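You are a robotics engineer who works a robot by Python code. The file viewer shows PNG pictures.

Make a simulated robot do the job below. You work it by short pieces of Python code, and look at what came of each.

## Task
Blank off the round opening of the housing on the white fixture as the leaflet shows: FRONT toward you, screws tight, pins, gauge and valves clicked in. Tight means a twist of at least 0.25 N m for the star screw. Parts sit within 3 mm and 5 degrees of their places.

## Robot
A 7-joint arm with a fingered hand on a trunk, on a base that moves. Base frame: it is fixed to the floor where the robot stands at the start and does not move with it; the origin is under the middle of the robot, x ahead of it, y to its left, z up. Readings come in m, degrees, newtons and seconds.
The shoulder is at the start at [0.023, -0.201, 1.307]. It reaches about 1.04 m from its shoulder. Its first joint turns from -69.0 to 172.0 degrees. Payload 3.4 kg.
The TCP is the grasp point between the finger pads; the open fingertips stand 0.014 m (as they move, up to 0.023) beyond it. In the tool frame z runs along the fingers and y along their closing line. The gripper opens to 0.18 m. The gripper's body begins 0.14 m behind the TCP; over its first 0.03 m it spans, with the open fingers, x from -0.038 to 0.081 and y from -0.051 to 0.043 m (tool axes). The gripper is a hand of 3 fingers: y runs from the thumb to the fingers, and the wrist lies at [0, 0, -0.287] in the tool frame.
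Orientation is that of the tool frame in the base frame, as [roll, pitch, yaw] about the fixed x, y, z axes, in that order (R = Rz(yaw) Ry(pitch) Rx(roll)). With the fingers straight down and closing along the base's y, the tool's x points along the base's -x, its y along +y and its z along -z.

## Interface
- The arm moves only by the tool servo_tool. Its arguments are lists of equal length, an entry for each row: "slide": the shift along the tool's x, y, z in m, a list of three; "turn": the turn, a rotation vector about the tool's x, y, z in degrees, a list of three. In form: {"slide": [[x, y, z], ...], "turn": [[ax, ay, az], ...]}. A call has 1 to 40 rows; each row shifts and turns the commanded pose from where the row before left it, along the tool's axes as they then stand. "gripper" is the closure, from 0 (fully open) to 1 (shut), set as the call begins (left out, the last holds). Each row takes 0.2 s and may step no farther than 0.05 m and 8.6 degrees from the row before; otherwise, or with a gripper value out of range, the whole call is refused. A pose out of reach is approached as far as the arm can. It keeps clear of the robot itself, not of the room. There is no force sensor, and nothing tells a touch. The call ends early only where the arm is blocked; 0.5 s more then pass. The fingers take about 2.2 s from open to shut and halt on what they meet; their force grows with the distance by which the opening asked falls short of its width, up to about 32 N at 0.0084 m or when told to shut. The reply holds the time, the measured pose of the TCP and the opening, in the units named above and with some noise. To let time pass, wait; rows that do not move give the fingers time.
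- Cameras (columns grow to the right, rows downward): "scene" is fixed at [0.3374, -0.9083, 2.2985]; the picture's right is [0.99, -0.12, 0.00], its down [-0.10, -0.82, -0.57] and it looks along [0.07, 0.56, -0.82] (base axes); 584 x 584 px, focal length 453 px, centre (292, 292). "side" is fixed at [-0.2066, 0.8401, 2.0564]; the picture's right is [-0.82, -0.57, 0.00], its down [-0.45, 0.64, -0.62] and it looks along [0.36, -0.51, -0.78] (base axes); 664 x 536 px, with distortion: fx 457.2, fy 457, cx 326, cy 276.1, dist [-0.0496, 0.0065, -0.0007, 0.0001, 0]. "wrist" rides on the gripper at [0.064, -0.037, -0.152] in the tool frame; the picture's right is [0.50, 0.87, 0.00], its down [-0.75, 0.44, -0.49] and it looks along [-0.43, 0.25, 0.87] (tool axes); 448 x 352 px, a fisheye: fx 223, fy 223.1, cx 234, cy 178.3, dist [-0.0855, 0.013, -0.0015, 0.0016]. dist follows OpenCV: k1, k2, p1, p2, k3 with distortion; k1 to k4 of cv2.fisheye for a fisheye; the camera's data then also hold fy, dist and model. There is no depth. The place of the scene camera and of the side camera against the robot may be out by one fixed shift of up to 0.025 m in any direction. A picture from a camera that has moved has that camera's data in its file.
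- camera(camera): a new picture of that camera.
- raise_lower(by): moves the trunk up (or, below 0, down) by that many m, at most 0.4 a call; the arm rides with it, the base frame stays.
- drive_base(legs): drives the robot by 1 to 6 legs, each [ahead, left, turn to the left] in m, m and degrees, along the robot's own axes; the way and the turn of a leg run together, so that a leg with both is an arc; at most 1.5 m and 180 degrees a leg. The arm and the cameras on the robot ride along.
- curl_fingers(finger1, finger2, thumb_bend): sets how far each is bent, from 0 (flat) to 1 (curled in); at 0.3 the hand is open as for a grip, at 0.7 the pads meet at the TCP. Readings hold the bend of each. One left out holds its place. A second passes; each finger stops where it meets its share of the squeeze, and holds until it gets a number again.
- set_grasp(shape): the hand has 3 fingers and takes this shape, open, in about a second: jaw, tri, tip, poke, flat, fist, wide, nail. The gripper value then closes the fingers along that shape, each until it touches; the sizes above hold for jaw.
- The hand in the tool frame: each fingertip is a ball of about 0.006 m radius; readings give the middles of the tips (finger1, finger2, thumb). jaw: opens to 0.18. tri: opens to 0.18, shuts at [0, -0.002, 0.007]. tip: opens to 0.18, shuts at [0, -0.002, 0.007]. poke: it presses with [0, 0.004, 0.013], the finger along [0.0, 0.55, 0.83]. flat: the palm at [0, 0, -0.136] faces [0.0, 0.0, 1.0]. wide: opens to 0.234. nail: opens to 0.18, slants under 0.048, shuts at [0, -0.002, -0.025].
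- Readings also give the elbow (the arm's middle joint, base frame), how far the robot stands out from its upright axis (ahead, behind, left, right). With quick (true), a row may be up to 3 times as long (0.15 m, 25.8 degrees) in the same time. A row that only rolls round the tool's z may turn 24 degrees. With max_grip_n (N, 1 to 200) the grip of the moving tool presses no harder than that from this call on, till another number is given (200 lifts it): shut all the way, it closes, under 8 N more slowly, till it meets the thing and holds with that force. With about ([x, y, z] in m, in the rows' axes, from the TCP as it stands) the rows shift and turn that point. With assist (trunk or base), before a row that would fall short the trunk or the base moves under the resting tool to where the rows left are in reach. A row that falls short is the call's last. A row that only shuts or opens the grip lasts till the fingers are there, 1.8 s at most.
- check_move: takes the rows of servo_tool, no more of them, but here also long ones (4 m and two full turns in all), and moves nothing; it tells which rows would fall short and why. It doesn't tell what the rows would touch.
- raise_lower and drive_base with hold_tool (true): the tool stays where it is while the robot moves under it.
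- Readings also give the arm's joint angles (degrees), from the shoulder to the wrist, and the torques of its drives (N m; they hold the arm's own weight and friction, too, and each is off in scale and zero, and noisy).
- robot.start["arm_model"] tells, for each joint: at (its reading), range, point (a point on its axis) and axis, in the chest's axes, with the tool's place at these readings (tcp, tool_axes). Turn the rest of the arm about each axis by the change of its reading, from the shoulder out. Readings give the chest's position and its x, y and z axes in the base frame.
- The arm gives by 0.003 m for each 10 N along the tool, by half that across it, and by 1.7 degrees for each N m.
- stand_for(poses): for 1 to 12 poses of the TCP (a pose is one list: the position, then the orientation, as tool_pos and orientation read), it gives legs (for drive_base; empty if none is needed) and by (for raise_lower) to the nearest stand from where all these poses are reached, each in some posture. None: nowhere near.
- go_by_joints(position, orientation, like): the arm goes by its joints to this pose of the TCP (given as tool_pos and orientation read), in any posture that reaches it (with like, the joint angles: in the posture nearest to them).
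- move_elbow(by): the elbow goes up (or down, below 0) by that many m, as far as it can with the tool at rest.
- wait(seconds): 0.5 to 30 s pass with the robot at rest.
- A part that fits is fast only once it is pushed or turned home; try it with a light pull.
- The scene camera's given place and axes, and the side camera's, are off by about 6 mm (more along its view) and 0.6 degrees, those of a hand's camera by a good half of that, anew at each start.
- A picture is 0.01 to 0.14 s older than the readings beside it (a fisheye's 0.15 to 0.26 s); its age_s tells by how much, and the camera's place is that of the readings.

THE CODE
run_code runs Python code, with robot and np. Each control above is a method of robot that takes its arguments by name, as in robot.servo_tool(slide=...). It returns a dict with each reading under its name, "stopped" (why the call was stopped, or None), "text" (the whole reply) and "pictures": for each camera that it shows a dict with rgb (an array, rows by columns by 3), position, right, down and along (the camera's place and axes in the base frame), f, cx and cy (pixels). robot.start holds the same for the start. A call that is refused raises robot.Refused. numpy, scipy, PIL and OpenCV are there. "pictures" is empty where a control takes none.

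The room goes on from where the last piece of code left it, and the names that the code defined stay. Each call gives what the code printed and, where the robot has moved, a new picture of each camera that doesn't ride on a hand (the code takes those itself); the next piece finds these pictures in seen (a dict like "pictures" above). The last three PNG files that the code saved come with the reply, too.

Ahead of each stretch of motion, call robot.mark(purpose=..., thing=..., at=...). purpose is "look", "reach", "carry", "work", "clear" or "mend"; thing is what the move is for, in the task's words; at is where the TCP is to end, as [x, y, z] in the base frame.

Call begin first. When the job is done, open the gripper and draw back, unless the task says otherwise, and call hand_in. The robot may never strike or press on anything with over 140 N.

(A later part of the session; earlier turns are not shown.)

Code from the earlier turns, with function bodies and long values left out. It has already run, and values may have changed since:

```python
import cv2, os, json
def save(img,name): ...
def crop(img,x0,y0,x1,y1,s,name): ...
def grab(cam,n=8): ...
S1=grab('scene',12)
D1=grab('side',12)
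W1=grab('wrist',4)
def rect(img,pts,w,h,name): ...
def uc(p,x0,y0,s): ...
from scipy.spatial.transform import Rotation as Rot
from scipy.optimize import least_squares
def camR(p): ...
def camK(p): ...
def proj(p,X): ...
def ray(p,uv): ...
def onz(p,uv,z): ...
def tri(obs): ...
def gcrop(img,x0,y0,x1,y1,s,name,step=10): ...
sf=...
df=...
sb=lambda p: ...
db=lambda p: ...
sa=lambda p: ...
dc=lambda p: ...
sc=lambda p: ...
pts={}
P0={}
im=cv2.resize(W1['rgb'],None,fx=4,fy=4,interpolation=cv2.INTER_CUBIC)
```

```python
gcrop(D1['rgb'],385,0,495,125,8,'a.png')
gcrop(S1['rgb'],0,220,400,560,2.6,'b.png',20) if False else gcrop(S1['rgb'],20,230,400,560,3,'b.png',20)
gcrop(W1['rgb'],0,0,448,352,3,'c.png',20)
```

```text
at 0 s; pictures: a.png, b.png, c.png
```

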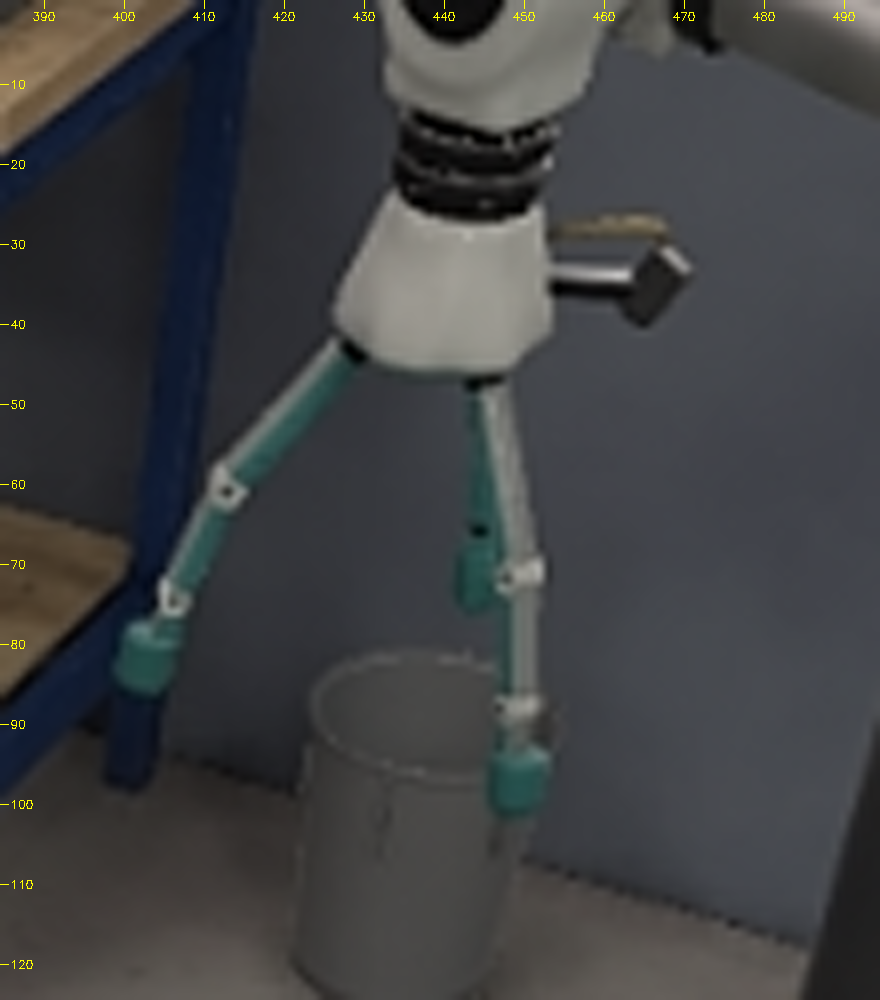

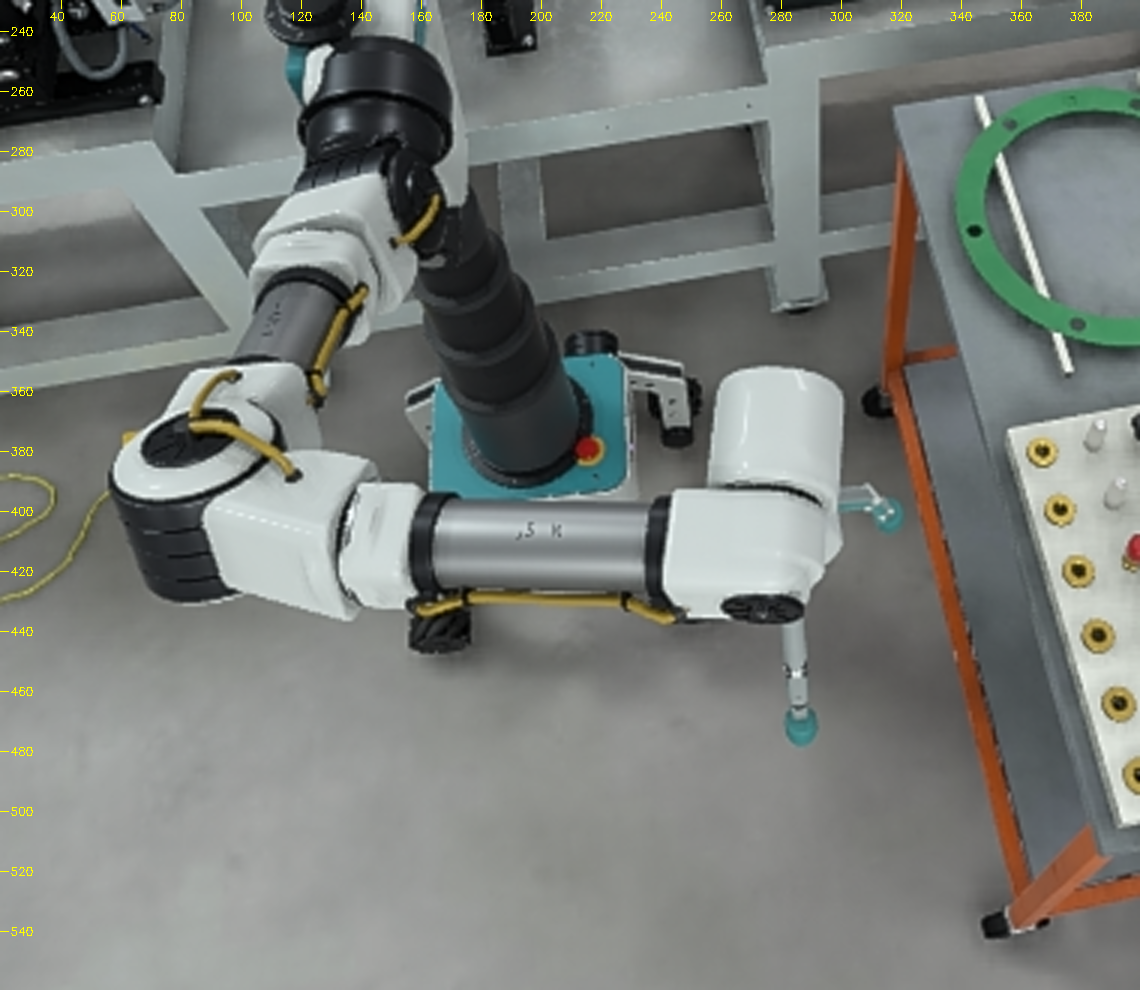

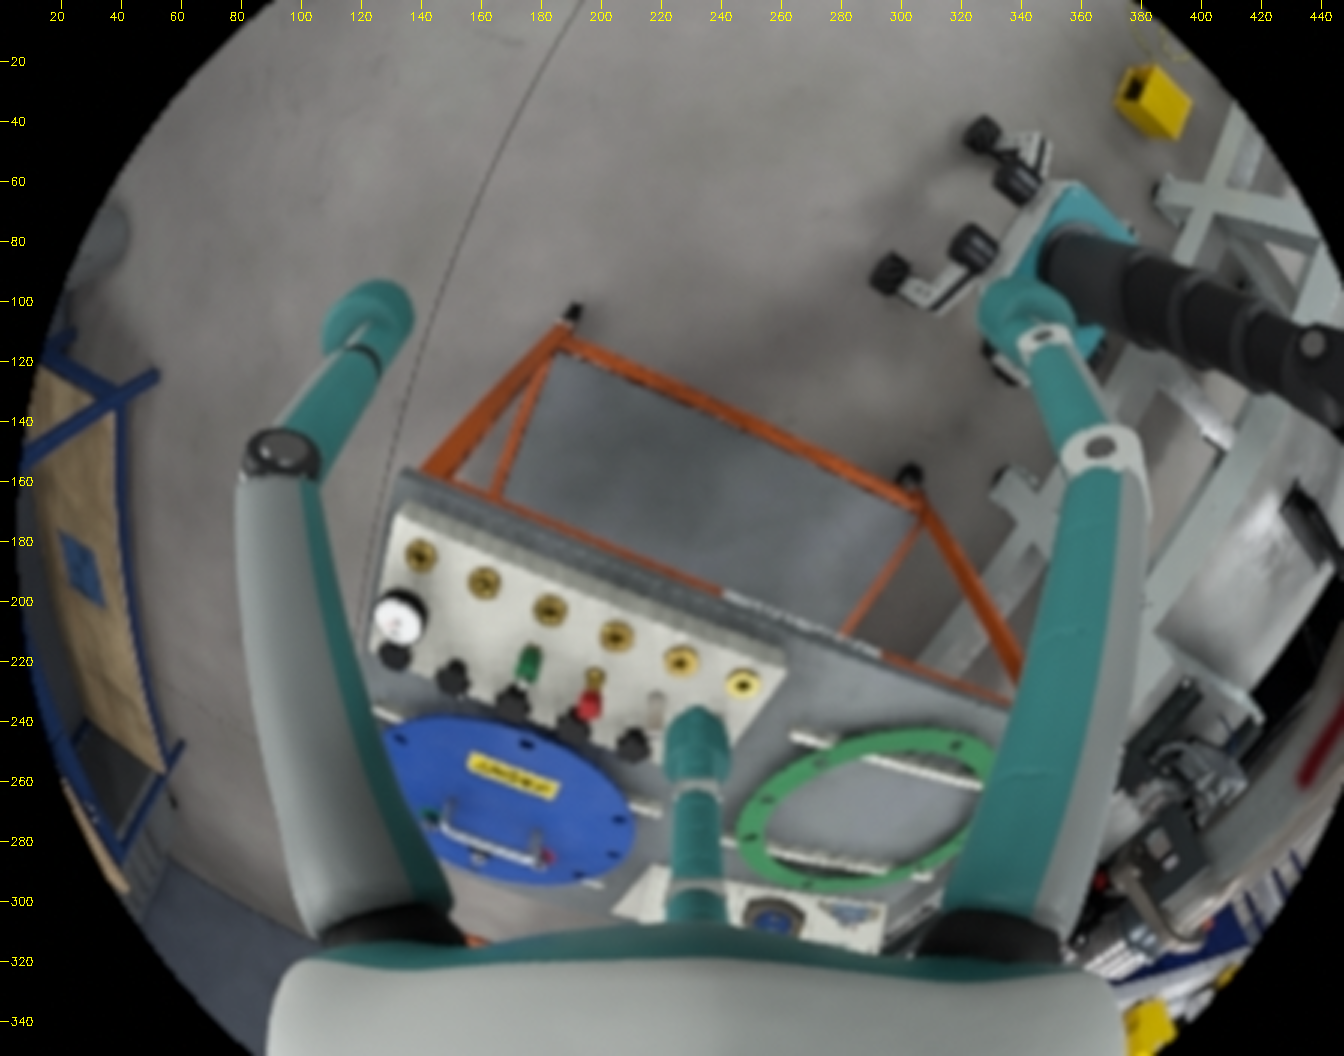

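```python
s3=lambda p:uc(p,20,230,3); w3=lambda p:uc(p,0,0,3)
print('fix foot',onz(S1,[s3((775,312)),s3((828,303))],0.02))
print('fix low beam', onz(S1,[s3((770,270)),s3((480,318)),s3((5,390))],0.12))
print('cart wheels',onz(S1,[s3((878,403)),s3((997,925))],0.04))
print('base wheels',onz(S1,[s3((677,436)),s3((440,635)),s3((690,395))],0.04))
print('cart corners',onz(S1,[s3((894,105)),s3((1112,865))],0.91))
print('yellow',onz(W1,[w3((1150,100)),w3((1180,138)),w3((1120,100))],0.03), onz(S1,[s3((128,438))],0.08))
print('wrist base wheels',onz(W1,[w3((890,273)),w3((983,135))],0.04))
print('wrist fix feet',onz(W1,[w3((1160,195)),w3((1000,480))],0.02))
print('housing front', tri([(S1,uc((600,625),95,110,8)),(D1,(385,352))]))
for z in (0.6,0.65,0.7,0.75): print(z,onz(S1,[s3((770,85)),s3((470,133)),s3((770,45)),s3((1100,3))],z))
AM=robot.start['arm_model']
at=np.array(AM['at']); PT=np.array(AM['point']); AX=np.array(AM['axis']); AX/=np.linalg.norm(AX,axis=1)[:,None]
RNG=np.array(AM['range']); TCP0=np.array(AM['tcp']); TA0=Rot.from_matrix(np.array(AM['tool_axes']).T).as_matrix()
def fk(q):
    R=np.eye(3);t=np.zeros(3); ps=[];axs=[]
    for i in range(7):
        ps.append(R@PT[i]+t); axs.append(R@AX[i])
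        Ri=Rot.from_rotvec(AX[i]*np.radians(q[i]-at[i])).as_matrix(); ti=PT[i]-Ri@PT[i]
        t=R@ti+t; R=R@Ri
    return R@TCP0+t,R@TA0,np.array(ps),np.array(axs)
print(fk(np.zeros(7)))
```

```text
fix foot [[0.4112 0.3703 0.02  ]
 [0.5145 0.3777 0.02  ]]
fix low beam [[ 0.4079  0.4045  0.12  ]
 [-0.1281  0.3665  0.12  ]
 [-0.958   0.3213  0.12  ]]
cart wheels [[ 0.5772  0.1484  0.04  ]
 [ 0.6286 -0.7033  0.04  ]]
base wheels [[ 0.2101  0.1277  0.04  ]
 [-0.199  -0.1783  0.04  ]
 [ 0.2387  0.2055  0.04  ]]
cart corners [[ 0.5669  0.1569  0.91  ]
 [ 0.6314 -0.7469  0.91  ]]
yellow [[-0.6685  0.1232  0.03  ]
 [-0.6586  0.2554  0.03  ]
 [-0.5824  0.0503  0.03  ]] [[-0.7468  0.2217  0.08  ]]
wrist base wheels [[ 0.2101 -0.1962  0.04  ]
 [-0.2    -0.1928  0.04  ]]
wrist fix feet [[-0.46    0.2891  0.02  ]
 [ 0.4561  0.3466  0.02  ]]
housing front (array([0.0107, 0.3646, 1.1626]), array([0.0377, 0.0377]))
0.6 [[ 0.4272  0.4587  0.6   ]
 [-0.0474  0.4196  0.6   ]
 [ 0.4356  0.5421  0.6   ]
 [ 0.9935  0.5672  0.6   ]]
0.65 [[ 0.4245  0.4185  0.65  ]
 [-0.0361  0.3805  0.65  ]
 [ 0.4327  0.4994  0.65  ]
 [ 0.9742  0.5238  0.65  ]]
0.7 [[ 0.4219  0.3782  0.7   ]
 [-0.0248  0.3414  0.7   ]
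 [ 0.4299  0.4567  0.7   ]
 [ 0.9549  0.4803  0.7   ]]
0.75 [[ 0.4193  0.338   0.75  ]
 [-0.0135  0.3023  0.75  ]
 [ 0.427   0.414   0.75  ]
 [ 0.9356  0.4369  0.75  ]]
(array([ 0.0196, -0.2656, -1.025 ]), array([[ 0.0001,  1.    ,  0.0012],
       [ 1.    , -0.0001, -0.0063],
       [-0.0063,  0.0012, -1.    ]]), array([[ 0.0185, -0.1177,  0.0013],
       [ 0.0185, -0.1926,  0.0018],
       [ 0.0186, -0.1933, -0.1137],
       [ 0.051 , -0.1951, -0.383 ],
       [ 0.019 , -0.1958, -0.4967],
       [ 0.0193, -0.2637, -0.7378],
       [ 0.0193, -0.2641, -0.7928]]), array([[-0.0001, -1.    ,  0.0064],
       [-1.    ,  0.0001, -0.001 ],
       [ 0.0011, -0.0064, -1.    ],
       [-0.0001, -1.    ,  0.0063],
       [ 0.0011, -0.0063, -1.    ],
       [-0.0001, -1.    ,  0.0063],
       [ 0.0012, -0.0063, -1.    ]]))
at 0 s; pictures: none, as the robot has not moved
```

```python
for i in range(5):
    r=robot.camera(camera='wrist'); p=r['pictures']['wrist']; print(p['position'],p['right'],p['along'],p['age_s'])
print(r.keys(), r['text'])
print(robot.stand_for(poses=[[-0.04,0.742,1.2,180,0,-90],[-0.19,0.565,1.3,180,0,-90],[0.14,0.59,1.2,180,0,-90]]))
print(robot.stand_for(poses=[[1.02,-0.49,0.97,180,0,180]]))
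print(robot.check_move(slide=[[-0.34,0.22,0.2],[0,0,0.08]],turn=[[0,0,0],[0,0,0]]))
print(robot.start['text'])
```

```text
[ 0.2894 -0.6072  1.4109] [-0.5008  0.8656  0.0022] [ 0.4226  0.2467 -0.8721] 0.224
[ 0.2894 -0.6072  1.4109] [-0.5008  0.8656  0.0022] [ 0.4226  0.2467 -0.8721] 0.224
[ 0.2894 -0.6072  1.4109] [-0.5008  0.8656  0.0022] [ 0.4226  0.2467 -0.8721] 0.224
[ 0.2894 -0.6072  1.4109] [-0.5008  0.8656  0.0022] [ 0.4226  0.2467 -0.8721] 0.224
[ 0.2894 -0.6072  1.4109] [-0.5008  0.8656  0.0022] [ 0.4226  0.2467 -0.8721] 0.224
dict_keys(['stopped', 'text', 'taken', 'pictures']) taken
{'stopped': None, 'text': 'legs: [[0.3, 0.075, 0.0], [0.0, 0.0, -90.0]]\nby: 0.1', 'legs': [[0.3, 0.075, 0.0], [0.0, 0.0, -90.0]], 'by': 0.1, 'pictures': {}}
{'stopped': None, 'text': 'legs: [[0.3, -0.375, 0.0], [0.0, 0.0, 30.0]]\nby: 0.0', 'legs': [[0.3, -0.375, 0.0], [0.0, 0.0, 30.0]], 'by': 0.0, 'pictures': {}}
{'stopped': None, 'text': 'would fall short: row 2 (row 2: joint 1, 2 at its end (1 is at the shoulder); short by 0.08 m and 0.0 degrees; another posture of the arm reaches the last pose; with assist the robot looks for a place from which the rows are in reach)\nfingertips at the last pose, as now bent (base frame): [[0.608, -0.301, 0.974], [0.774, -0.301, 0.974], [0.691, -0.445, 0.974]]', 'would fall short': 'row 2 (row 2: joint 1, 2 at its end (1 is at the shoulder); short by 0.08 m and 0.0 degrees; another posture of the arm reaches the last pose; with assist the robot looks for a place from which the rows are in reach)', 'fingertips at the last pose, as now bent (base frame)': [[0.608, -0.301, 0.974], [0.774, -0.301, 0.974], [0.691, -0.445, 0.974]], 'pictures': {}}
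time_s: 0.0
tool_pos: [0.3535, -0.5707, 1.2594]
orientation: [179.8, -0.1, 180.0]
grip_width: 0.1801
shape: jaw
bend: [0.3, 0.3, 0.3]
fingertips: [[0.0829, 0.0474, 0.0073], [-0.0829, 0.0486, 0.0066], [-0.0002, -0.0958, 0.0066]]
joint angles: [17.2, 120.8, -14.1, 86.4, -61.1, 96.1, 79.6]
joint torques: [5.58, 16.81, 6.63, -3.09, 0.43, 0.1, 0.19]
elbow: [-0.0026, -0.5329, 1.4971]
trunk travel left (down, up): [-0.413, 0.129]
robot x, y, heading: [-0.002, -0.0021, 0.1]
stands out: [0.445, 0.272, 0.262, 0.68]
chest position: [0.0033, -0.0094, 1.3067]
chest axes: [[0.9999, 0.0001, -0.0124], [0.0, 1.0, 0.0064], [0.0124, -0.0064, 0.9999]]
at 0 s; pictures: scene, side
```

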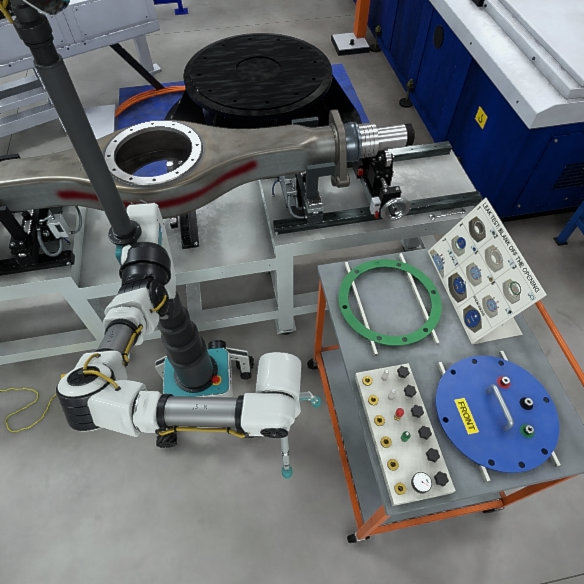

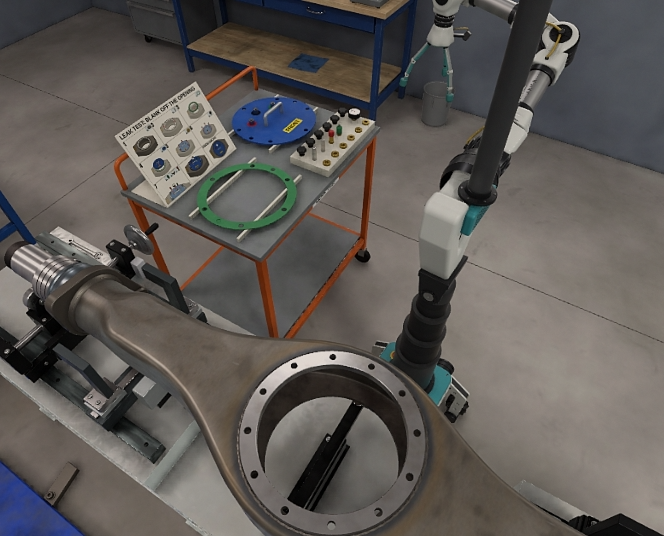

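```python
def rodr(a,th):
    K=np.array([[0,-a[2],a[1]],[a[2],0,-a[0]],[-a[1],a[0],0]]); return np.eye(3)+np.sin(th)*K+(1-np.cos(th))*K@K
def fk(q):
    R=np.eye(3);t=np.zeros(3); ps=[];axs=[]
    for i in range(7):
        ps.append(R@PT[i]+t); axs.append(R@AX[i])
        Ri=rodr(AX[i],np.radians(q[i]-at[i])); ti=PT[i]-Ri@PT[i]
        t=R@ti+t; R=R@Ri
    return R@TCP0+t,R@TA0,np.array(ps),np.array(axs)
def Rdown(yaw): return Rot.from_euler('xyz',[180,0,yaw],degrees=True).as_matrix()
MID=RNG.mean(1); HALF=(RNG[:,1]-RNG[:,0])/2
def jac(q):
    p,R,ps,axs=fk(q); return p,R,np.vstack([np.cross(axs,p-ps).T,axs.T])
def ik(p,R,q0,it=60,ns=0.0,free7=True):
    q=np.array(q0,float)
    for k in range(it):
        pp,RR,J=jac(q); e=np.r_[p-pp,Rot.from_matrix(R@RR.T).as_rotvec()]
        Jp=J.T@np.linalg.inv(J@J.T+1e-5*np.eye(6)); dq=Jp@e
        if ns:
            u=(q-MID)/HALF; g=-u**5; 
            if free7: g[6]=0
            dq+=(np.eye(7)-Jp@J)@g*ns
        m=np.abs(dq).max()
        if m>0.2: dq*=0.2/m
        q+=np.degrees(dq); q[:6]=np.clip(q[:6],RNG[:6,0],RNG[:6,1])
        if m<1e-5: break
    pp,RR,J=jac(q); return q,np.linalg.norm(p-pp)+0.1*np.linalg.norm(Rot.from_matrix(R@RR.T).as_rotvec())
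def margin(q): return np.minimum(q-RNG[:,0],RNG[:,1]-q)[:6].min()
for (a,l) in [(0.355,-0.56),(0.3,-0.65),(0.2,-0.7),(0.45,-0.55),(0.45,-0.65),(0.35,-0.72),(0.5,-0.4),(0.55,-0.25)]:
    q=at.copy(); print(a,l)
    for z in (-0.04,-0.1,-0.17,-0.23,-0.3,-0.38,-0.475):
        q,e=ik(np.array([a,l,z]),Rdown(180),q,ns=0.1); 
        if z in(-0.1,-0.23,-0.475): print('   ',z,q.round(0),round(e,4),round(margin(q)),fk(q)[2][3].round(2))
```

```text
0.355 -0.56
    -0.1 [ 13. 124. -23.  90. -57.  84.  77.] 0.0 23 [ 0.   -0.52  0.21]
    -0.23 [ 12. 116. -32.  96. -65.  71.  81.] 0.0 31 [ 0.01 -0.54  0.16]
    -0.475 [ -1.  90. -29.  88. -88.  60.  87.] 0.0 55 [ 0.05 -0.58 -0.01]
0.3 -0.65
    -0.1 [ 21. 125. -38.  82. -56.  84.  62.] 0.0 22 [-0.03 -0.52  0.2 ]
    -0.23 [ 23. 118. -49.  88. -61.  71.  65.] 0.0 29 [-0.03 -0.54  0.16]
    -0.475 [ 13.  98. -57.  80. -70.  50.  68.] 0.0 49 [ 0.03 -0.58  0.03]
0.2 -0.7
    -0.1 [ 36. 130. -54.  81. -57.  86.  50.] 0.0 17 [-0.1 -0.5  0.2]
    -0.23 [ 40. 124. -68.  87. -61.  71.  53.] 0.0 23 [-0.1  -0.53  0.16]
    -0.475 [ 26. 106. -84.  81. -55.  40.  49.] 0.0 41 [-0.01 -0.57  0.07]
0.45 -0.55
    -0.1 [-12. 124.  -2.  76. -54.  84.  77.] 0.0 23 [ 0.09 -0.51  0.2 ]
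    -0.23 [-20. 117.  -3.  82. -60.  72.  81.] 0.0 30 [ 0.11 -0.54  0.15]
    -0.475 [-60. 122.  -0.  77. -43.  38.  72.] 0.0 6 [ 0.21 -0.52  0.08]
0.45 -0.65
    -0.1 [-19. 124.  -6.  58. -48.  86.  61.] 0.0 23 [ 0.12 -0.51  0.19]
    -0.23 [-26. 117.  -6.  65. -52.  73.  64.] 0.0 30 [ 0.12 -0.54  0.14]
    -0.475 [-66. 122.  -6.  63. -20.  42.  49.] 0.0085 0 [ 0.22 -0.52  0.06]
0.35 -0.72
    -0.1 [ -1. 122. -28.  60. -48.  85.  50.] 0.0 25 [ 0.05 -0.53  0.2 ]
    -0.23 [ -1. 114. -33.  67. -53.  72.  54.] 0.0 33 [ 0.05 -0.55  0.15]
    -0.475 [  2.  82. -23.  57. -85.  69.  58.] 0.0 46 [ 0.05 -0.57 -0.06]
0.5 -0.4
    -0.1 [-26. 129.  19.  85. -54.  83.  97.] 0.0 18 [ 0.15 -0.49  0.21]
    -0.23 [-35. 126.  16.  91. -59.  68. 101.] 0.0 21 [ 0.18 -0.5   0.17]
    -0.475 [-66. 134.  11.  85. -51.  36.  96.] 0.0 0 [ 0.28 -0.46  0.09]
0.55 -0.25
    -0.1 [-41. 140.  38.  82. -53.  82. 113.] 0.0 7 [ 0.24 -0.42  0.22]
    -0.23 [-50. 139.  34.  89. -57.  67. 116.] 0.0 8 [ 0.27 -0.43  0.18]
    -0.475 [-66. 147.  22.  83. -53.  38. 113.] 0.0807 0 [ 0.33 -0.39  0.11]
at 0 s; pictures: none, as the robot has not moved
```

```python
ST={k:v for k,v in robot.start.items() if k!='pictures'}
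LOG=[]
def upd(r,tag='',quiet=False):
    global ST
    ST={k:v for k,v in r.items() if k!='pictures'}; LOG.append((tag,ST))
    if not quiet: show(tag)
    return r
def show(tag=''):
    print(f"[{tag}] t={ST['time_s']} stop={ST['stopped']} pos={ST['tool_pos']} ori={ST['orientation']} w={ST['grip_width']} base={ST['robot x, y, heading']}\n    q={ST['joint angles']} tau={ST['joint torques']} chestz={ST['chest position'][2]}\n    tips={ST['fingertips']} bend={ST['bend']}")
def pose(st=None):
    st=st or ST
    return np.array(st['tool_pos']),Rot.from_euler('xyz',st['orientation'],degrees=True).as_matrix()
def rz(d): return Rot.from_euler('z',d,degrees=True).as_matrix()
def leg_to(x,y,h):
    x0,y0,h0=ST['robot x, y, heading']; dh=(h-h0+180)%360-180; th=np.radians(dh)
    d=(rz(-h0)@np.array([x-x0,y-y0,0]))[:2]
    if abs(th)>1e-4:
        V=np.array([[np.sin(th),-(1-np.cos(th))],[1-np.cos(th),np.sin(th)]])/th; d=np.linalg.solve(V,d)
    return [float(d[0]),float(d[1]),float(dh)]
VIEWS={}
def wv(name,n=3):
    q=grab('wrist',n); q['st']=dict(ST); VIEWS[name]=q; return q
W1['st']=dict(ST); VIEWS['start']=W1
robot.mark(purpose='reach',thing='first guide pin',at=[0.696,-0.352,0.975])
r=upd(robot.raise_lower(by=0.10),'raise')
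L=leg_to(0.10,-0.04,30); print(L)
r=upd(robot.drive_base(legs=[L]),'drive'); print(r['text']); print(r['pictures'].keys())
V=wv('pin0_a'); crop(V['rgb'],0,0,448,352,3,'a.png')
```

```text
[raise] t=1.9 stop=None pos=[0.3534, -0.57, 1.3593] ori=[179.8, -0.2, 180.0] w=0.1801 base=[-0.002, -0.0021, 0.1]
    q=[13.8, 126.3, -18.1, 86.6, -55.2, 91.0, 76.5] tau=[5.3, 16.95, 6.57, -4.22, 0.52, 0.2, 0.16] chestz=1.4058
    tips=[[0.0829, 0.0474, 0.0073], [-0.0829, 0.0486, 0.0066], [-0.0002, -0.0958, 0.0066]] bend=[0.3, 0.3, 0.3]
[0.08967426059431281, -0.06380709243454757, 29.900000000000006]
[drive] t=4.4 stop=None pos=[0.6951, -0.3498, 1.3608] ori=[180.0, -0.2, -149.5] w=0.1801 base=[0.104, -0.0366, 30.4]
    q=[13.8, 126.3, -18.1, 86.5, -55.2, 91.0, 76.5] tau=[5.96, 15.75, 6.03, -4.27, 0.39, 0.07, 0.16] chestz=1.4066
    tips=[[0.0829, 0.0474, 0.0073], [-0.0829, 0.0486, 0.0066], [-0.0002, -0.0958, 0.0066]] bend=[0.3, 0.3, 0.3]
time_s: 4.4
tool_pos: [0.6951, -0.3498, 1.3608]
orientation: [180.0, -0.2, -149.5]
grip_width: 0.1801
shape: jaw
bend: [0.3, 0.3, 0.3]
fingertips: [[0.0829, 0.0474, 0.0073], [-0.0829, 0.0486, 0.0066], [-0.0002, -0.0958, 0.0066]]
joint angles: [13.8, 126.3, -18.1, 86.5, -55.2, 91.0, 76.5]
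joint torques: [5.96, 15.75, 6.03, -4.27, 0.39, 0.07, 0.16]
elbow: [0.3615, -0.486, 1.6263]
trunk travel left (down, up): [-0.512, 0.03]
robot x, y, heading: [0.104, -0.0366, 30.4]
stands out: [0.445, 0.282, 0.266, 0.679]
chest position: [0.107, -0.0454, 1.4066]
chest axes: [[0.8614, 0.5079, -0.0016], [-0.5079, 0.8614, 0.0062], [0.0045, -0.0045, 1.0]]
dict_keys([])
at 4 s; pictures: scene, side, a.png
```

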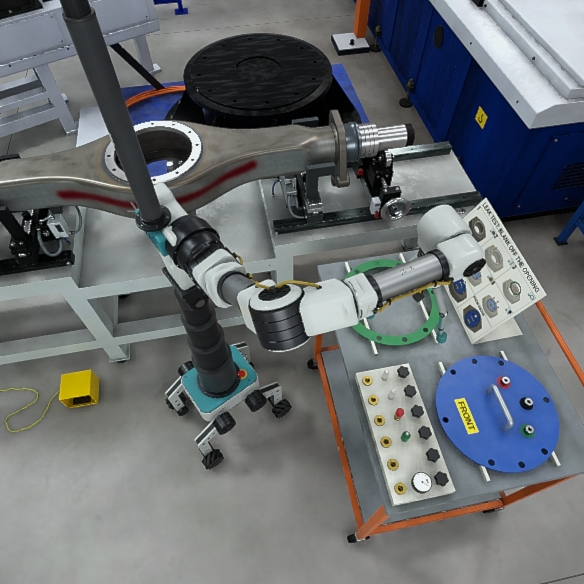

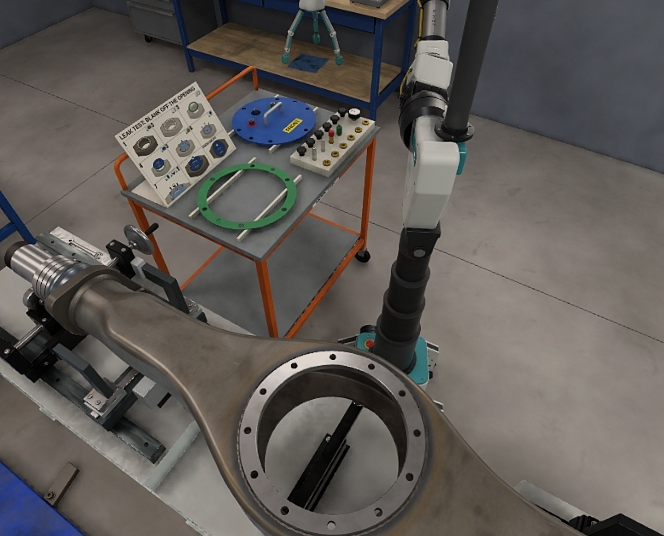

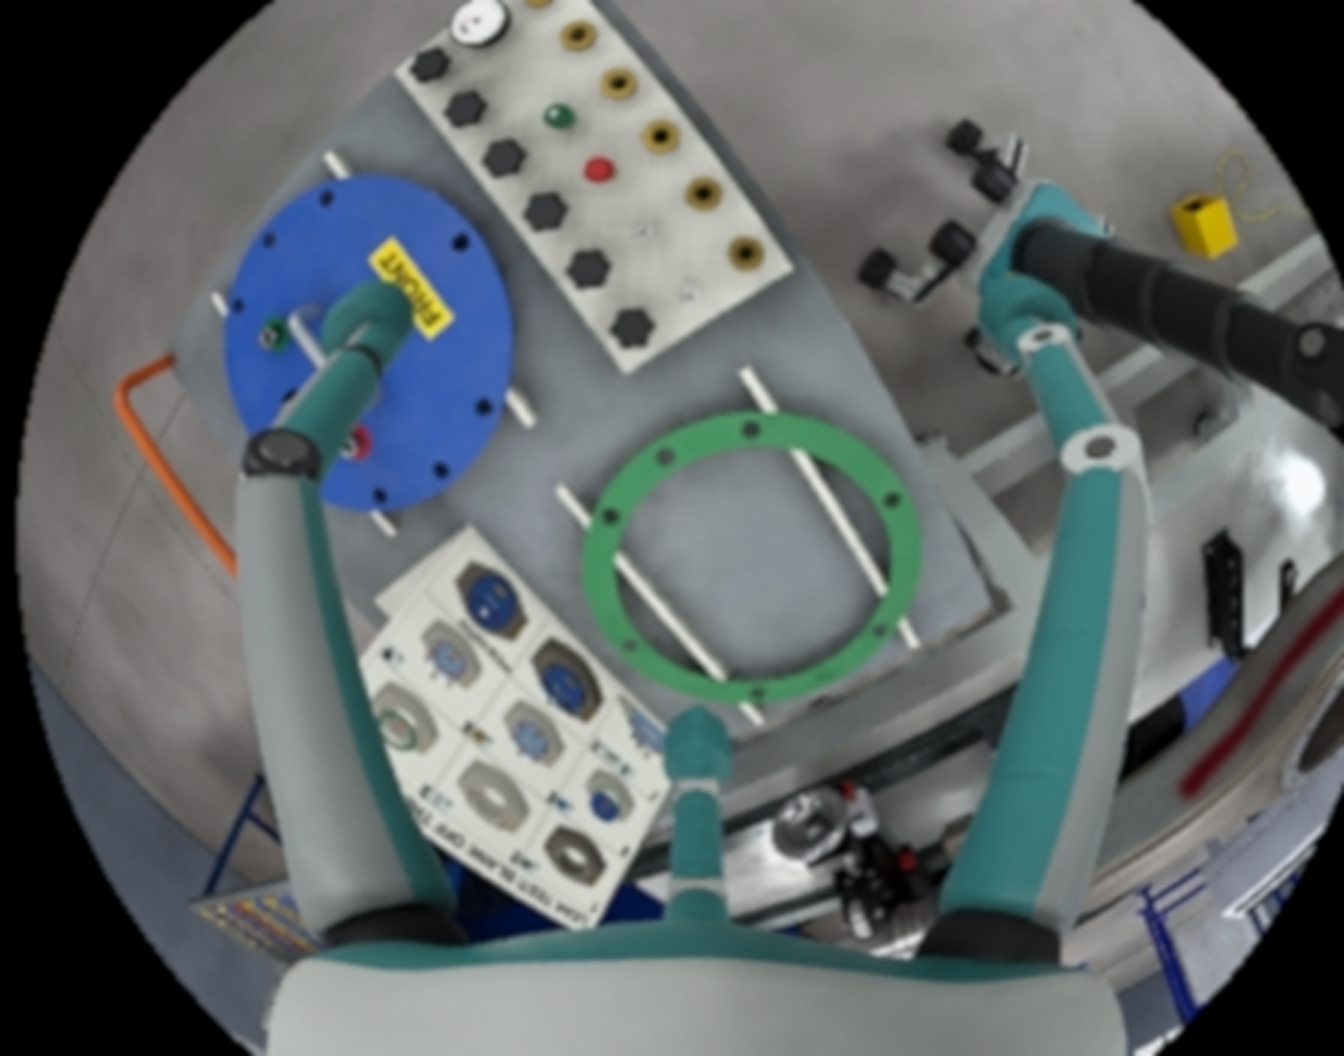

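```python
CMD=None
def sync():
    global CMD
    CMD=pose()
def rows_from(poses,start):
    p0,R0=start; sl=[];tu=[]
    for p,R in poses:
        sl.append((R0.T@(p-p0)).tolist()); tu.append(np.degrees(Rot.from_matrix(R0.T@R).as_rotvec()).tolist()); p0,R0=p,R
    return sl,tu
def ease(n):
    if n<=2: return np.arange(1,n+1)/n
    w=np.ones(n); w[0]=0.55; w[-1]=0.45
    if n>5: w[-2]=0.85
    return np.cumsum(w)/w.sum()
def path(way,R1,start,step=0.048,ang=8.3,n=None,rfrac=(0,1),smooth=0.0):
    p0,R0=start; W=np.array([p0]+[np.array(w,float) for w in way])
    if smooth>0 and len(W)>2:
        out=[W[0]]
        for i in range(1,len(W)-1):
            a=W[i-1]-W[i]; b=W[i+1]-W[i]; la=np.linalg.norm(a); lb=np.linalg.norm(b)
            A=W[i]+a/la*min(smooth,la*0.5); B=W[i]+b/lb*min(smooth,lb*0.5)
            for t in np.linspace(0,1,9): out.append((1-t)**2*A+2*t*(1-t)*W[i]+t*t*B)
        out.append(W[-1]); W=np.array(out)
    s=np.r_[0,np.cumsum(np.linalg.norm(np.diff(W,axis=0),axis=1)+1e-12)]
    rv=Rot.from_matrix(R0.T@R1).as_rotvec(); A=np.degrees(np.linalg.norm(rv))
    m=n or 1
    while True:
        u=ease(m); v=np.clip((u-rfrac[0])/(rfrac[1]-rfrac[0]),0,1)
        if np.diff(np.r_[0,u]).max()*s[-1]<=step+1e-9 and np.diff(np.r_[0,v]).max()*A<=ang+1e-9: break
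        m+=1
    return [(np.array([np.interp(t*s[-1],s,W[:,k]) for k in range(3)]),R0@Rot.from_rotvec(rv*w).as_matrix()) for t,w in zip(u,v)]
def run(poses,tag='',quiet=False,**kw):
    global CMD
    sl,tu=rows_from(poses,CMD)
    r=upd(robot.servo_tool(slide=sl,turn=tu,**kw),tag,quiet); CMD=poses[-1]
    if r['stopped']: print('STOPPED',r['stopped']); 
    return r
def chk(poses):
    sl,tu=rows_from(poses,CMD); return robot.check_move(slide=sl,turn=tu)['text']
def go(way,R1=None,tag='',step=0.048,n=None,rfrac=(0,1),smooth=0.0,quiet=False,**kw):
    way=np.atleast_2d(way)
    R1=CMD[1] if R1 is None else R1
    return run(path(way,R1,CMD,step=step,n=n,rfrac=rfrac,smooth=smooth),tag,quiet,**kw)
sync()
print(chk(path([[0.696,-0.352,0.96]],Rdown(214),CMD)))
r=go([0.696,-0.352,1.13],Rdown(214),'down',gripper=0.72); print(r['pictures'].keys())
V=wv('pin0_b'); gcrop(V['rgb'],0,0,448,352,3,'a.png',20)
```

```text
every row is in reach
fingertips at the last pose, as now bent (base frame): [[0.599, -0.358, 0.953], [0.736, -0.265, 0.953], [0.748, -0.431, 0.953]]
[down] t=6.9 stop=None pos=[0.6945, -0.3525, 1.1304] ori=[180.0, 0.0, -145.8] w=0.0513 base=[0.104, -0.0365, 30.4]
    q=[13.9, 113.0, -35.1, 97.9, -69.7, 68.4, 80.8] tau=[6.67, 18.11, 6.74, -2.01, 0.45, 0.19, 0.18] chestz=1.4066
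    tips=[[0.0277, 0.0163, 0.008], [-0.0285, 0.0157, 0.0078], [-0.0006, -0.032, 0.0064]] bend=[0.59, 0.59, 0.58]
dict_keys([])
at 7 s; pictures: scene, side, a.png
```

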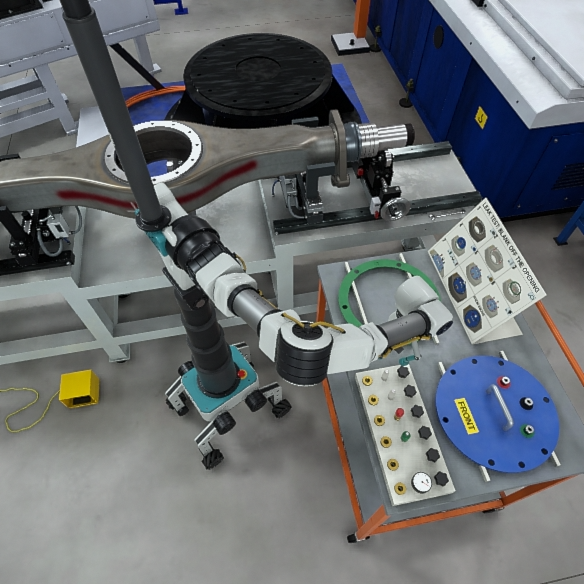

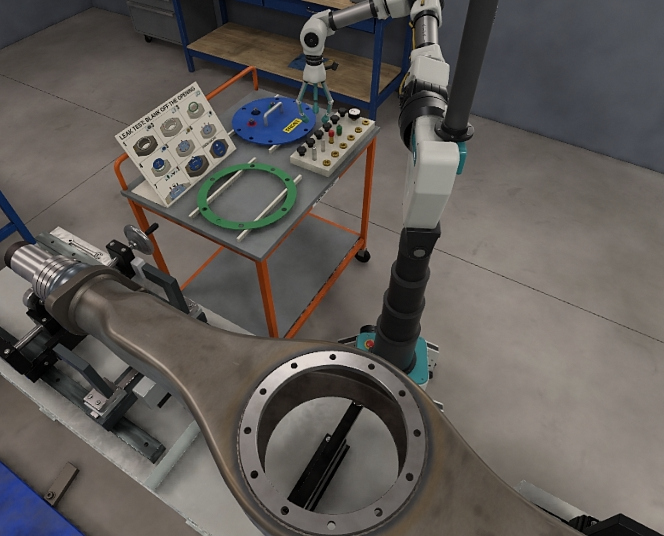

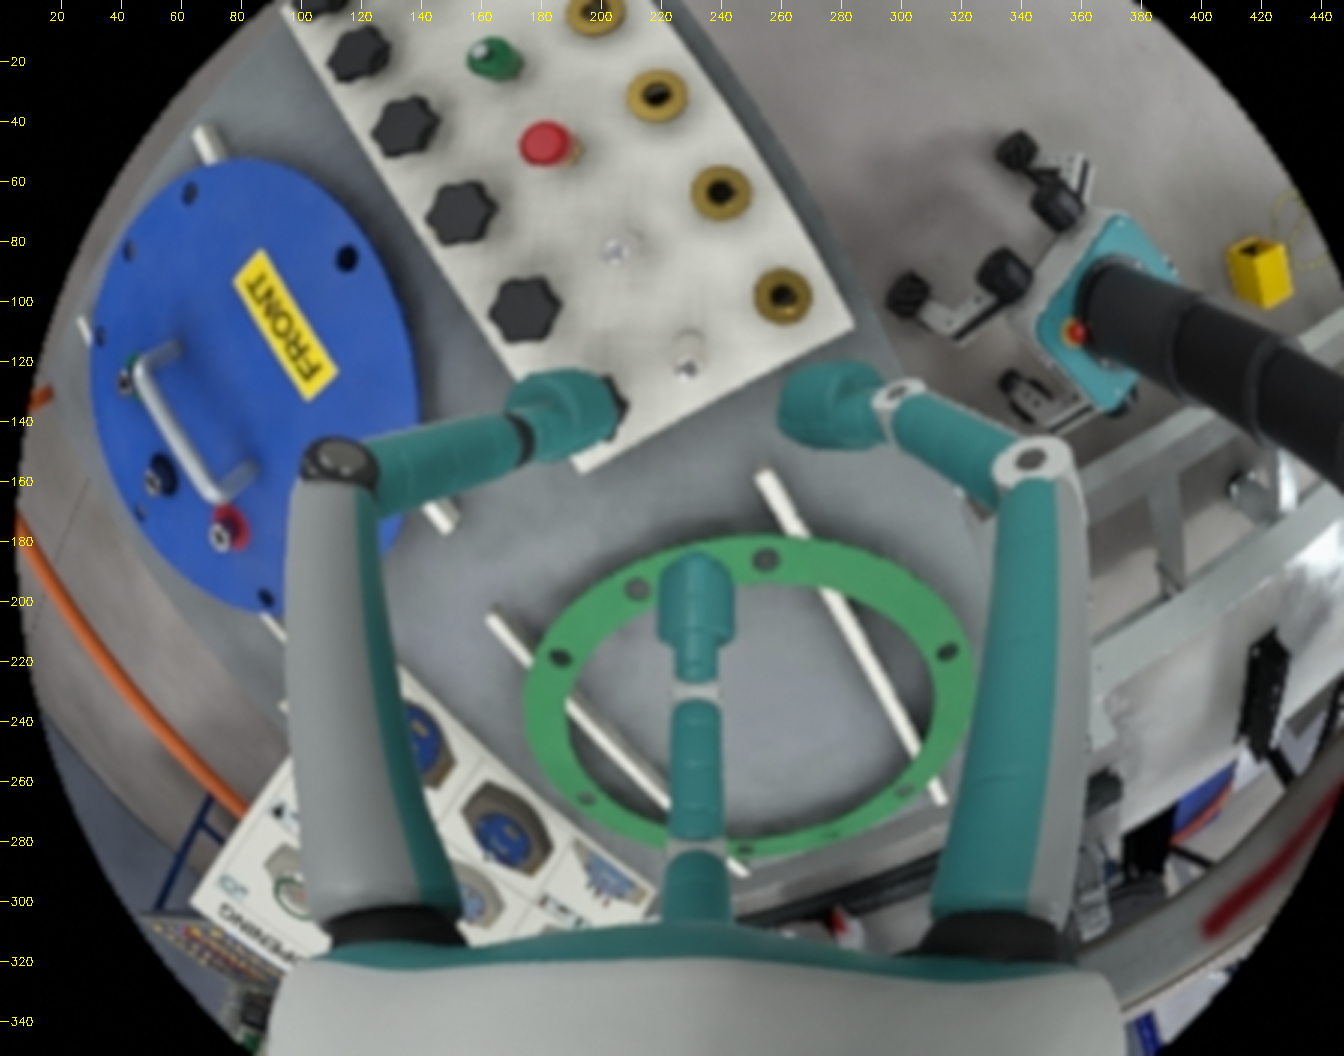

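```python
for n,V in VIEWS.items():
    p,R=pose(V['st']); print(n,R.T@(V['position']-p),Rot.from_matrix(R.T@camR(V)).as_euler('ZYX',degrees=True))
OBS={}  # (view,name)->(uv,sigma)
for k,(a,b) in pts.items():
    s=0.35 if k[0] in 'fgpw' and k[:3] not in('pin','por','gre','gau') else 0.7
    if 'bot' in k or k in('red','h0','h1','rail0','rail1'): continue
    OBS[('scene',k)]=(np.array(a),s); OBS[('side',k)]=(np.array(b),s)
wa=dict(w0=(746,253),w1=(703,193),w2=(660,136),w3=(618,82),w4=(577,34),s0=(632,327),s1=(588,268),s2=(545,211),s3=(503,157),s4=(465,108),s5=(429,65),pin0top=(688,294),pin1top=(643,231),t0=(795,268),t1=(627,375),
 g0=(751,429),g1=(892,499),g3=(880,630),g4=(757,693),g5=(629,645),g6=(610,516),g7=(665,456),p0=(461,242),p1=(484,407),p2=(441,470),p3=(380,496),p5=(238,305),p6=(268,240),p7=(327,198),portG=(269,338),green=(556,114),gauge=(476,22))
wa.pop('g3'); wa['g2']=(880,630)
wb=dict(w0=(783,297),w1=(721,192),w2=(657,96),s1=(525,309),s2=(461,213),s3=(405,126),s4=(358,53),pin0top=(687,368),pin1top=(614,252),t0=(855,325),t1=(580,474),g0=(765,559),g1=(947,652),g2=(903,790),g5=(587,798),g6=(560,657),g7=(637,589),g4=(745,850),p0=(347,258),p7=(190,193),p6=(128,250),p5=(99,337),portR=(221,537),portK=(153,482),green=(480,50))
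ws={k:uc((u+440,v+580),0,0,4) for k,(u,v) in dict(w0=(550,333),w1=(468,302),w2=(381,269),w3=(293,233),w4=(205,197),w5=(120,161),p0=(262,413),g0=(835,413),t0=(606,313),t3=(88,106),gauge=(89,248)).items()}
for k,u in wa.items(): OBS[('pin0_a',k)]=(np.array(w3(u)),0.5)
for k,u in wb.items(): OBS[('pin0_b',k)]=(np.array(w3(u)),0.5)
for k,u in ws.items(): OBS[('start',k)]=(np.array(u),0.7)
for (v,k),(u,s) in OBS.items():
    if v in VIEWS:
        e=proj(VIEWS[v],P0[k])[0]-u
        if np.linalg.norm(e)>5: print(v,k,e)
```

```text
start [ 0.0644 -0.036  -0.1515] [ 59.946   -0.0987 -29.2816]
pin0_a [ 0.0636 -0.0373 -0.1499] [ 59.9605   0.0474 -29.535 ]
pin0_b [ 0.064  -0.0356 -0.1503] [ 60.1134  -0.2165 -29.4473]
pin0_a g0 [51.4677 24.3207]
pin0_a g1 [-0.0704 44.9294]
pin0_a g4 [-40.2758 -14.6096]
pin0_a g5 [ -3.9997 -42.81  ]
pin0_a g6 [ 21.301  -19.9292]
pin0_a g7 [31.9572 -9.1157]
pin0_a g2 [-15.0533  15.7819]
pin0_b w0 [ 5.5209 -2.1755]
pin0_b w1 [ 4.5735 -3.5149]
pin0_b w2 [ 3.4785 -5.6995]
pin0_b s3 [-1.069  -4.8865]
pin0_b s4 [-1.4012 -5.2226]
pin0_b pin0top [ 4.6635 -2.0258]
pin0_b pin1top [ 3.2902 -3.8796]
pin0_b t0 [ 6.0149 -1.822 ]
pin0_b g0 [66.2775 33.7455]
pin0_b g1 [-9.9916 49.2734]
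pin0_b g2 [-21.173   17.0657]
pin0_b g5 [ -7.4915 -44.6874]
pin0_b g6 [ 28.8999 -20.6407]
pin0_b g7 [46.986  -8.0486]
pin0_b g4 [-51.2741 -14.5842]
pin0_b green [ 1.653 -4.964]
at 7 s; pictures: none, as the robot has not moved
```

```python
ren=dict(g0='g7',g7='g6',g6='g5',g1='g0',g5='g4',g2='g1',g4='g3')
for v in('pin0_a','pin0_b'):
    old={k:OBS.pop((v,k)) for k in ren if (v,k) in OBS}
    for k,o in old.items(): OBS[(v,ren[k])]=o
def adj(p,d,local):
    q={k:v for k,v in p.items()}; R=camR(p); R=Rot.from_matrix(R).as_matrix()
    if local: q['position']=p['position']+R@d[:3]; R=R@Rot.from_rotvec(d[3:6]).as_matrix()
    else: q['position']=p['position']+d[:3]; R=Rot.from_rotvec(d[3:6]).as_matrix()@R
    q['right'],q['down'],q['along']=R.T; return q
def light(p): return {k:v for k,v in p.items() if k in('position','right','down','along','f','fy','cx','cy','dist','model')}
def BA(OBS,P,sv=(0.0003,0.05),extra=None,verbose=True):
    names=sorted({k for v,k in OBS}); vs=sorted({v for v,k in OBS if v in VIEWS})
    cnt={k:sum(1 for v,kk in OBS if kk==k) for k in names}; names=[k for k in names if cnt[k]>=2]
    idx={k:i for i,k in enumerate(names)}
    base={v:light(VIEWS[v]) for v in vs}; base['scene']=light(S1); base['side']=light(D1)
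    by={v:[k for vv,k in OBS if vv==v and k in idx] for v in base}
    U={v:np.array([OBS[(v,k)][0] for k in by[v]]) for v in base}; SG={v:np.array([OBS[(v,k)][1] for k in by[v]]) for v in base}
    n0=24+6*len(vs)
    def cams(x):
        c={'scene':adj(base['scene'],x[0:6]+np.r_[x[12:15],0,0,0],False),'side':adj(base['side'],x[6:12]+np.r_[x[15:18],0,0,0],False)}
        for i,v in enumerate(vs): c[v]=adj(adj(base[v],x[24+6*i:30+6*i],False),x[18:24],True)
        return c
    sig=np.r_[[0.006]*3,[0.01]*3,[0.006]*3,[0.01]*3,[0.012]*6,[0.003]*3,[0.006]*3,np.tile([sv[0]]*3+[np.radians(sv[1])]*3,len(vs))]
    def res(x):
        c=cams(x); X=x[n0:].reshape(-1,3); r=[x[:n0]/sig]
        for v in base:
            if len(by[v]): r.append(((proj(c[v],X[[idx[k] for k in by[v]]])-U[v])/SG[v][:,None]).ravel())
        if extra: r.append(extra({k:X[i] for k,i in idx.items()}))
        return np.concatenate(r)
    x0=np.r_[np.zeros(n0),np.array([P[k] for k in names]).ravel()]
    s=least_squares(res,x0,loss='soft_l1',f_scale=2,x_scale=0.001)
    x=s.x; c=cams(x); X=x[n0:].reshape(-1,3); Pn={k:X[i] for k,i in idx.items()}
    cov=np.linalg.inv(s.jac.T@s.jac); sd=np.sqrt(np.diag(cov))
    if verbose:
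        print('scene',x[0:3]+x[12:15],np.degrees(x[3:6])); print('side',x[6:9]+x[15:18],np.degrees(x[9:12])); print('mount',x[18:21],np.degrees(x[21:24]),'sd',sd[18:21],np.degrees(sd[21:24]))
        for v in base:
            if len(by[v]):
                e=proj(c[v],X[[idx[k] for k in by[v]]])-U[v]; n=np.linalg.norm(e,axis=1)
                print(v,'rms',np.sqrt((e**2).mean()).round(2),[(k,round(float(a),1)) for k,a in zip(by[v],n) if a>1.3], (x[24+6*vs.index(v):27+6*vs.index(v)]*1000).round(2) if v in vs else '')
    return Pn,c,x[18:24],{k:sd[n0+3*i:n0+3*i+3] for k,i in idx.items()}
def flat(P):
    r=[]
    for grp in (['f%d'%i for i in range(12)],['g%d'%i for i in range(8)],['p%d'%i for i in range(8)],['w%d'%i for i in range(6)],['s%d'%i for i in range(6)]):
        z=np.array([P[k][2] for k in grp if k in P]); 
        if len(z): r.append((z-z.mean())/0.0003)
    return np.concatenate(r)
P1,C1,MNT,SD=BA(OBS,P0,extra=flat)
for k in P1: print(k,P1[k],(SD[k]*1000).round(1))
```

```text
scene [ 0.0033  0.0113 -0.0084] [-0.4538  0.2602  0.1044]
side [ 0.0012  0.0139 -0.007 ] [ 0.2052 -0.2615 -0.1273]
mount [ 0.0027  0.0009 -0.0003] [0.0851 0.4178 0.2311] sd [0.0026 0.0026 0.0028] [0.1205 0.1461 0.1812]
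pin0_a rms 0.21 [] [-0.1  -0.01  0.08]
pin0_b rms 0.2 [] [ 0.03 -0.01 -0.15]
start rms 0.37 [] [0.06 0.01 0.07]
scene rms 0.16 [] 
side rms 0.16 [] 
f0 [0.1416 0.599  1.1546] [3.  3.6 3.9]
f1 [0.113  0.681  1.1546] [3.2 3.9 3.9]
f10 [0.0677 0.4482 1.1546] [2.7 3.3 3.9]
f11 [0.1246 0.5136 1.1546] [2.8 3.4 3.9]
f2 [0.0474 0.738  1.1546] [3.4 4.1 3.9]
f3 [-0.0381  0.7543  1.1546] [3.5 4.2 3.9]
f4 [-0.1204  0.7262  1.1546] [3.6 4.3 3.9]
f5 [-0.1774  0.6608  1.1546] [3.5 4.2 3.9]
f6 [-0.1938  0.5751  1.1546] [3.4 4.  3.9]
f7 [-0.1657  0.4931  1.1546] [3.2 3.7 3.9]
f8 [-0.0995  0.4366  1.1545] [2.9 3.5 3.9]
f9 [-0.0144  0.4198  1.1546] [2.8 3.3 3.9]
g0 [ 0.6257 -0.0558  0.912 ] [2.2 2.4 3.5]
g1 [0.6994 0.0953 0.9121] [2.4 2.7 3.5]
g2 [0.7821 0.1218 0.912 ] [2.7 2.9 3.5]
g3 [0.8667 0.1075 0.9121] [2.8 3.  3.5]
g4 [ 0.961  -0.0316  0.912 ] [3.  3.1 3.5]
g5 [ 0.887  -0.1831  0.912 ] [2.9 2.8 3.5]
g6 [ 0.8054 -0.2112  0.912 ] [2.7 2.6 3.5]
g7 [ 0.72   -0.1952  0.912 ] [2.5 2.5 3.5]
gauge [ 0.7251 -0.6742  0.9585] [3.5 3.3 4.1]
green [ 0.7135 -0.542   0.9722] [3.  3.  4.3]
p0 [ 0.8579 -0.4991  0.914 ] [3.2 3.  3.5]
p1 [ 0.9311 -0.3484  0.9139] [3.2 3.1 3.5]
p2 [ 1.0136 -0.3198  0.9139] [3.4 3.2 3.5]
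p3 [ 1.0985 -0.3366  0.914 ] [3.6 3.5 3.5]
p4 [ 1.1922 -0.4752  0.914 ] [4.1 3.9 3.5]
p5 [ 1.1197 -0.6266  0.914 ] [4.1 3.9 3.5]
p6 [ 1.0372 -0.6547  0.914 ] [3.9 3.7 3.5]
p7 [ 0.952  -0.6381  0.9139] [3.7 3.5 3.5]
pin0top [ 0.7005 -0.346   0.9759] [2.6 2.5 4.3]
pin1top [ 0.7052 -0.4115  0.9745] [2.7 2.6 4.5]
portG [ 1.0937 -0.5622  0.9295] [4.5 3.9 4.9]
portK [ 1.125  -0.4809  0.9312] [4.5 3.7 4.3]
portR [ 1.0811 -0.403   0.9322] [4.4 3.5 4.3]
s0 [ 0.7598 -0.342   0.947 ] [2.9 2.8 3.6]
s1 [ 0.7642 -0.4073  0.9469] [2.8 2.7 3.6]
s2 [ 0.7689 -0.4727  0.947 ] [3.  2.8 3.6]
s3 [ 0.7734 -0.5385  0.9469] [3.1 3.  3.6]
s4 [ 0.7778 -0.6038  0.9469] [3.2 3.2 3.6]
s5 [ 0.7834 -0.6693  0.9469] [3.5 3.4 3.6]
t0 [ 0.6118 -0.3174  0.9222] [2.4 2.4 4. ]
t1 [ 0.7929 -0.3034  0.9217] [2.9 2.8 4.5]
t3 [ 0.6411 -0.7157  0.9196] [3.7 3.4 4.7]
w0 [ 0.6431 -0.3494  0.9294] [2.5 2.4 3.5]
w1 [ 0.6478 -0.4155  0.9294] [2.6 2.5 3.5]
w2 [ 0.6526 -0.4809  0.9293] [2.7 2.6 3.5]
w3 [ 0.6571 -0.5468  0.9293] [2.9 2.8 3.5]
w4 [ 0.6618 -0.6126  0.9293] [3.1 2.9 3.5]
w5 [ 0.6665 -0.6781  0.9293] [3.3 3.1 3.5]
at 7 s; pictures: none, as the robot has not moved
```

```python
# nominal mount
a=np.radians(29.4); 
ms=[(pose(V['st'])[1].T@camR(V)) for V in VIEWS.values()]
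RM=Rot.from_euler('ZYX',[60,0,-29.42],degrees=True).as_matrix(); TM=np.array([0.0638,-0.0368,-0.152])
def toolcam(mnt):
    p=light(W1); p['position']=TM.copy(); p['right'],p['down'],p['along']=RM.T; return adj(p,mnt,True)
def sphere_outline(c,X,r,n=60):
    d=X-c['position']; L=np.linalg.norm(d); d=d/L; e1=np.cross(d,[0.3,0.9,0.1]); e1/=np.linalg.norm(e1); e2=np.cross(d,e1)
    t=np.linspace(0,2*np.pi,n); return proj(c,X+r*(np.outer(np.cos(t),e1)+np.outer(np.sin(t),e2)))
def overlay(img,box,s,curves=(),points=(),gam=1.0):
    x0,y0,x1,y1=box; im=cv2.resize(img[y0:y1,x0:x1],None,fx=s,fy=s,interpolation=cv2.INTER_CUBIC)
    if gam!=1: im=(255*(np.clip(im,0,255)/255.)**gam)
    im=np.ascontiguousarray(np.clip(im,0,255).astype(np.uint8))
    for c in curves:
        col=(255,0,255)
        if isinstance(c,tuple): c,col=c
        cv2.polylines(im,[np.round(((np.array(c)-[x0,y0])+0.5)*s*16-8).astype(np.int32)],False,col,1,cv2.LINE_AA,4)
    for u in points:
        u=((np.array(u)-[x0,y0])+0.5)*s-0.5; cv2.drawMarker(im,(int(round(u[0])),int(round(u[1]))),(255,0,0),cv2.MARKER_CROSS,7,1)
    return im
m=MNT.copy(); m[:3]=0; tc=toolcam(m)
V=VIEWS['pin0_b']; save(overlay(V['rgb'],(160,105,310,225),8,[sphere_outline(tc,np.array(t),0.006) for t in V['st']['fingertips']]),'a.png')
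V=VIEWS['start']; save(overlay(V['rgb'],(90,80,380,280),4,[sphere_outline(tc,np.array(t),0.006) for t in V['st']['fingertips']]),'b.png')
```

```text
at 7 s; pictures: a.png, b.png
```

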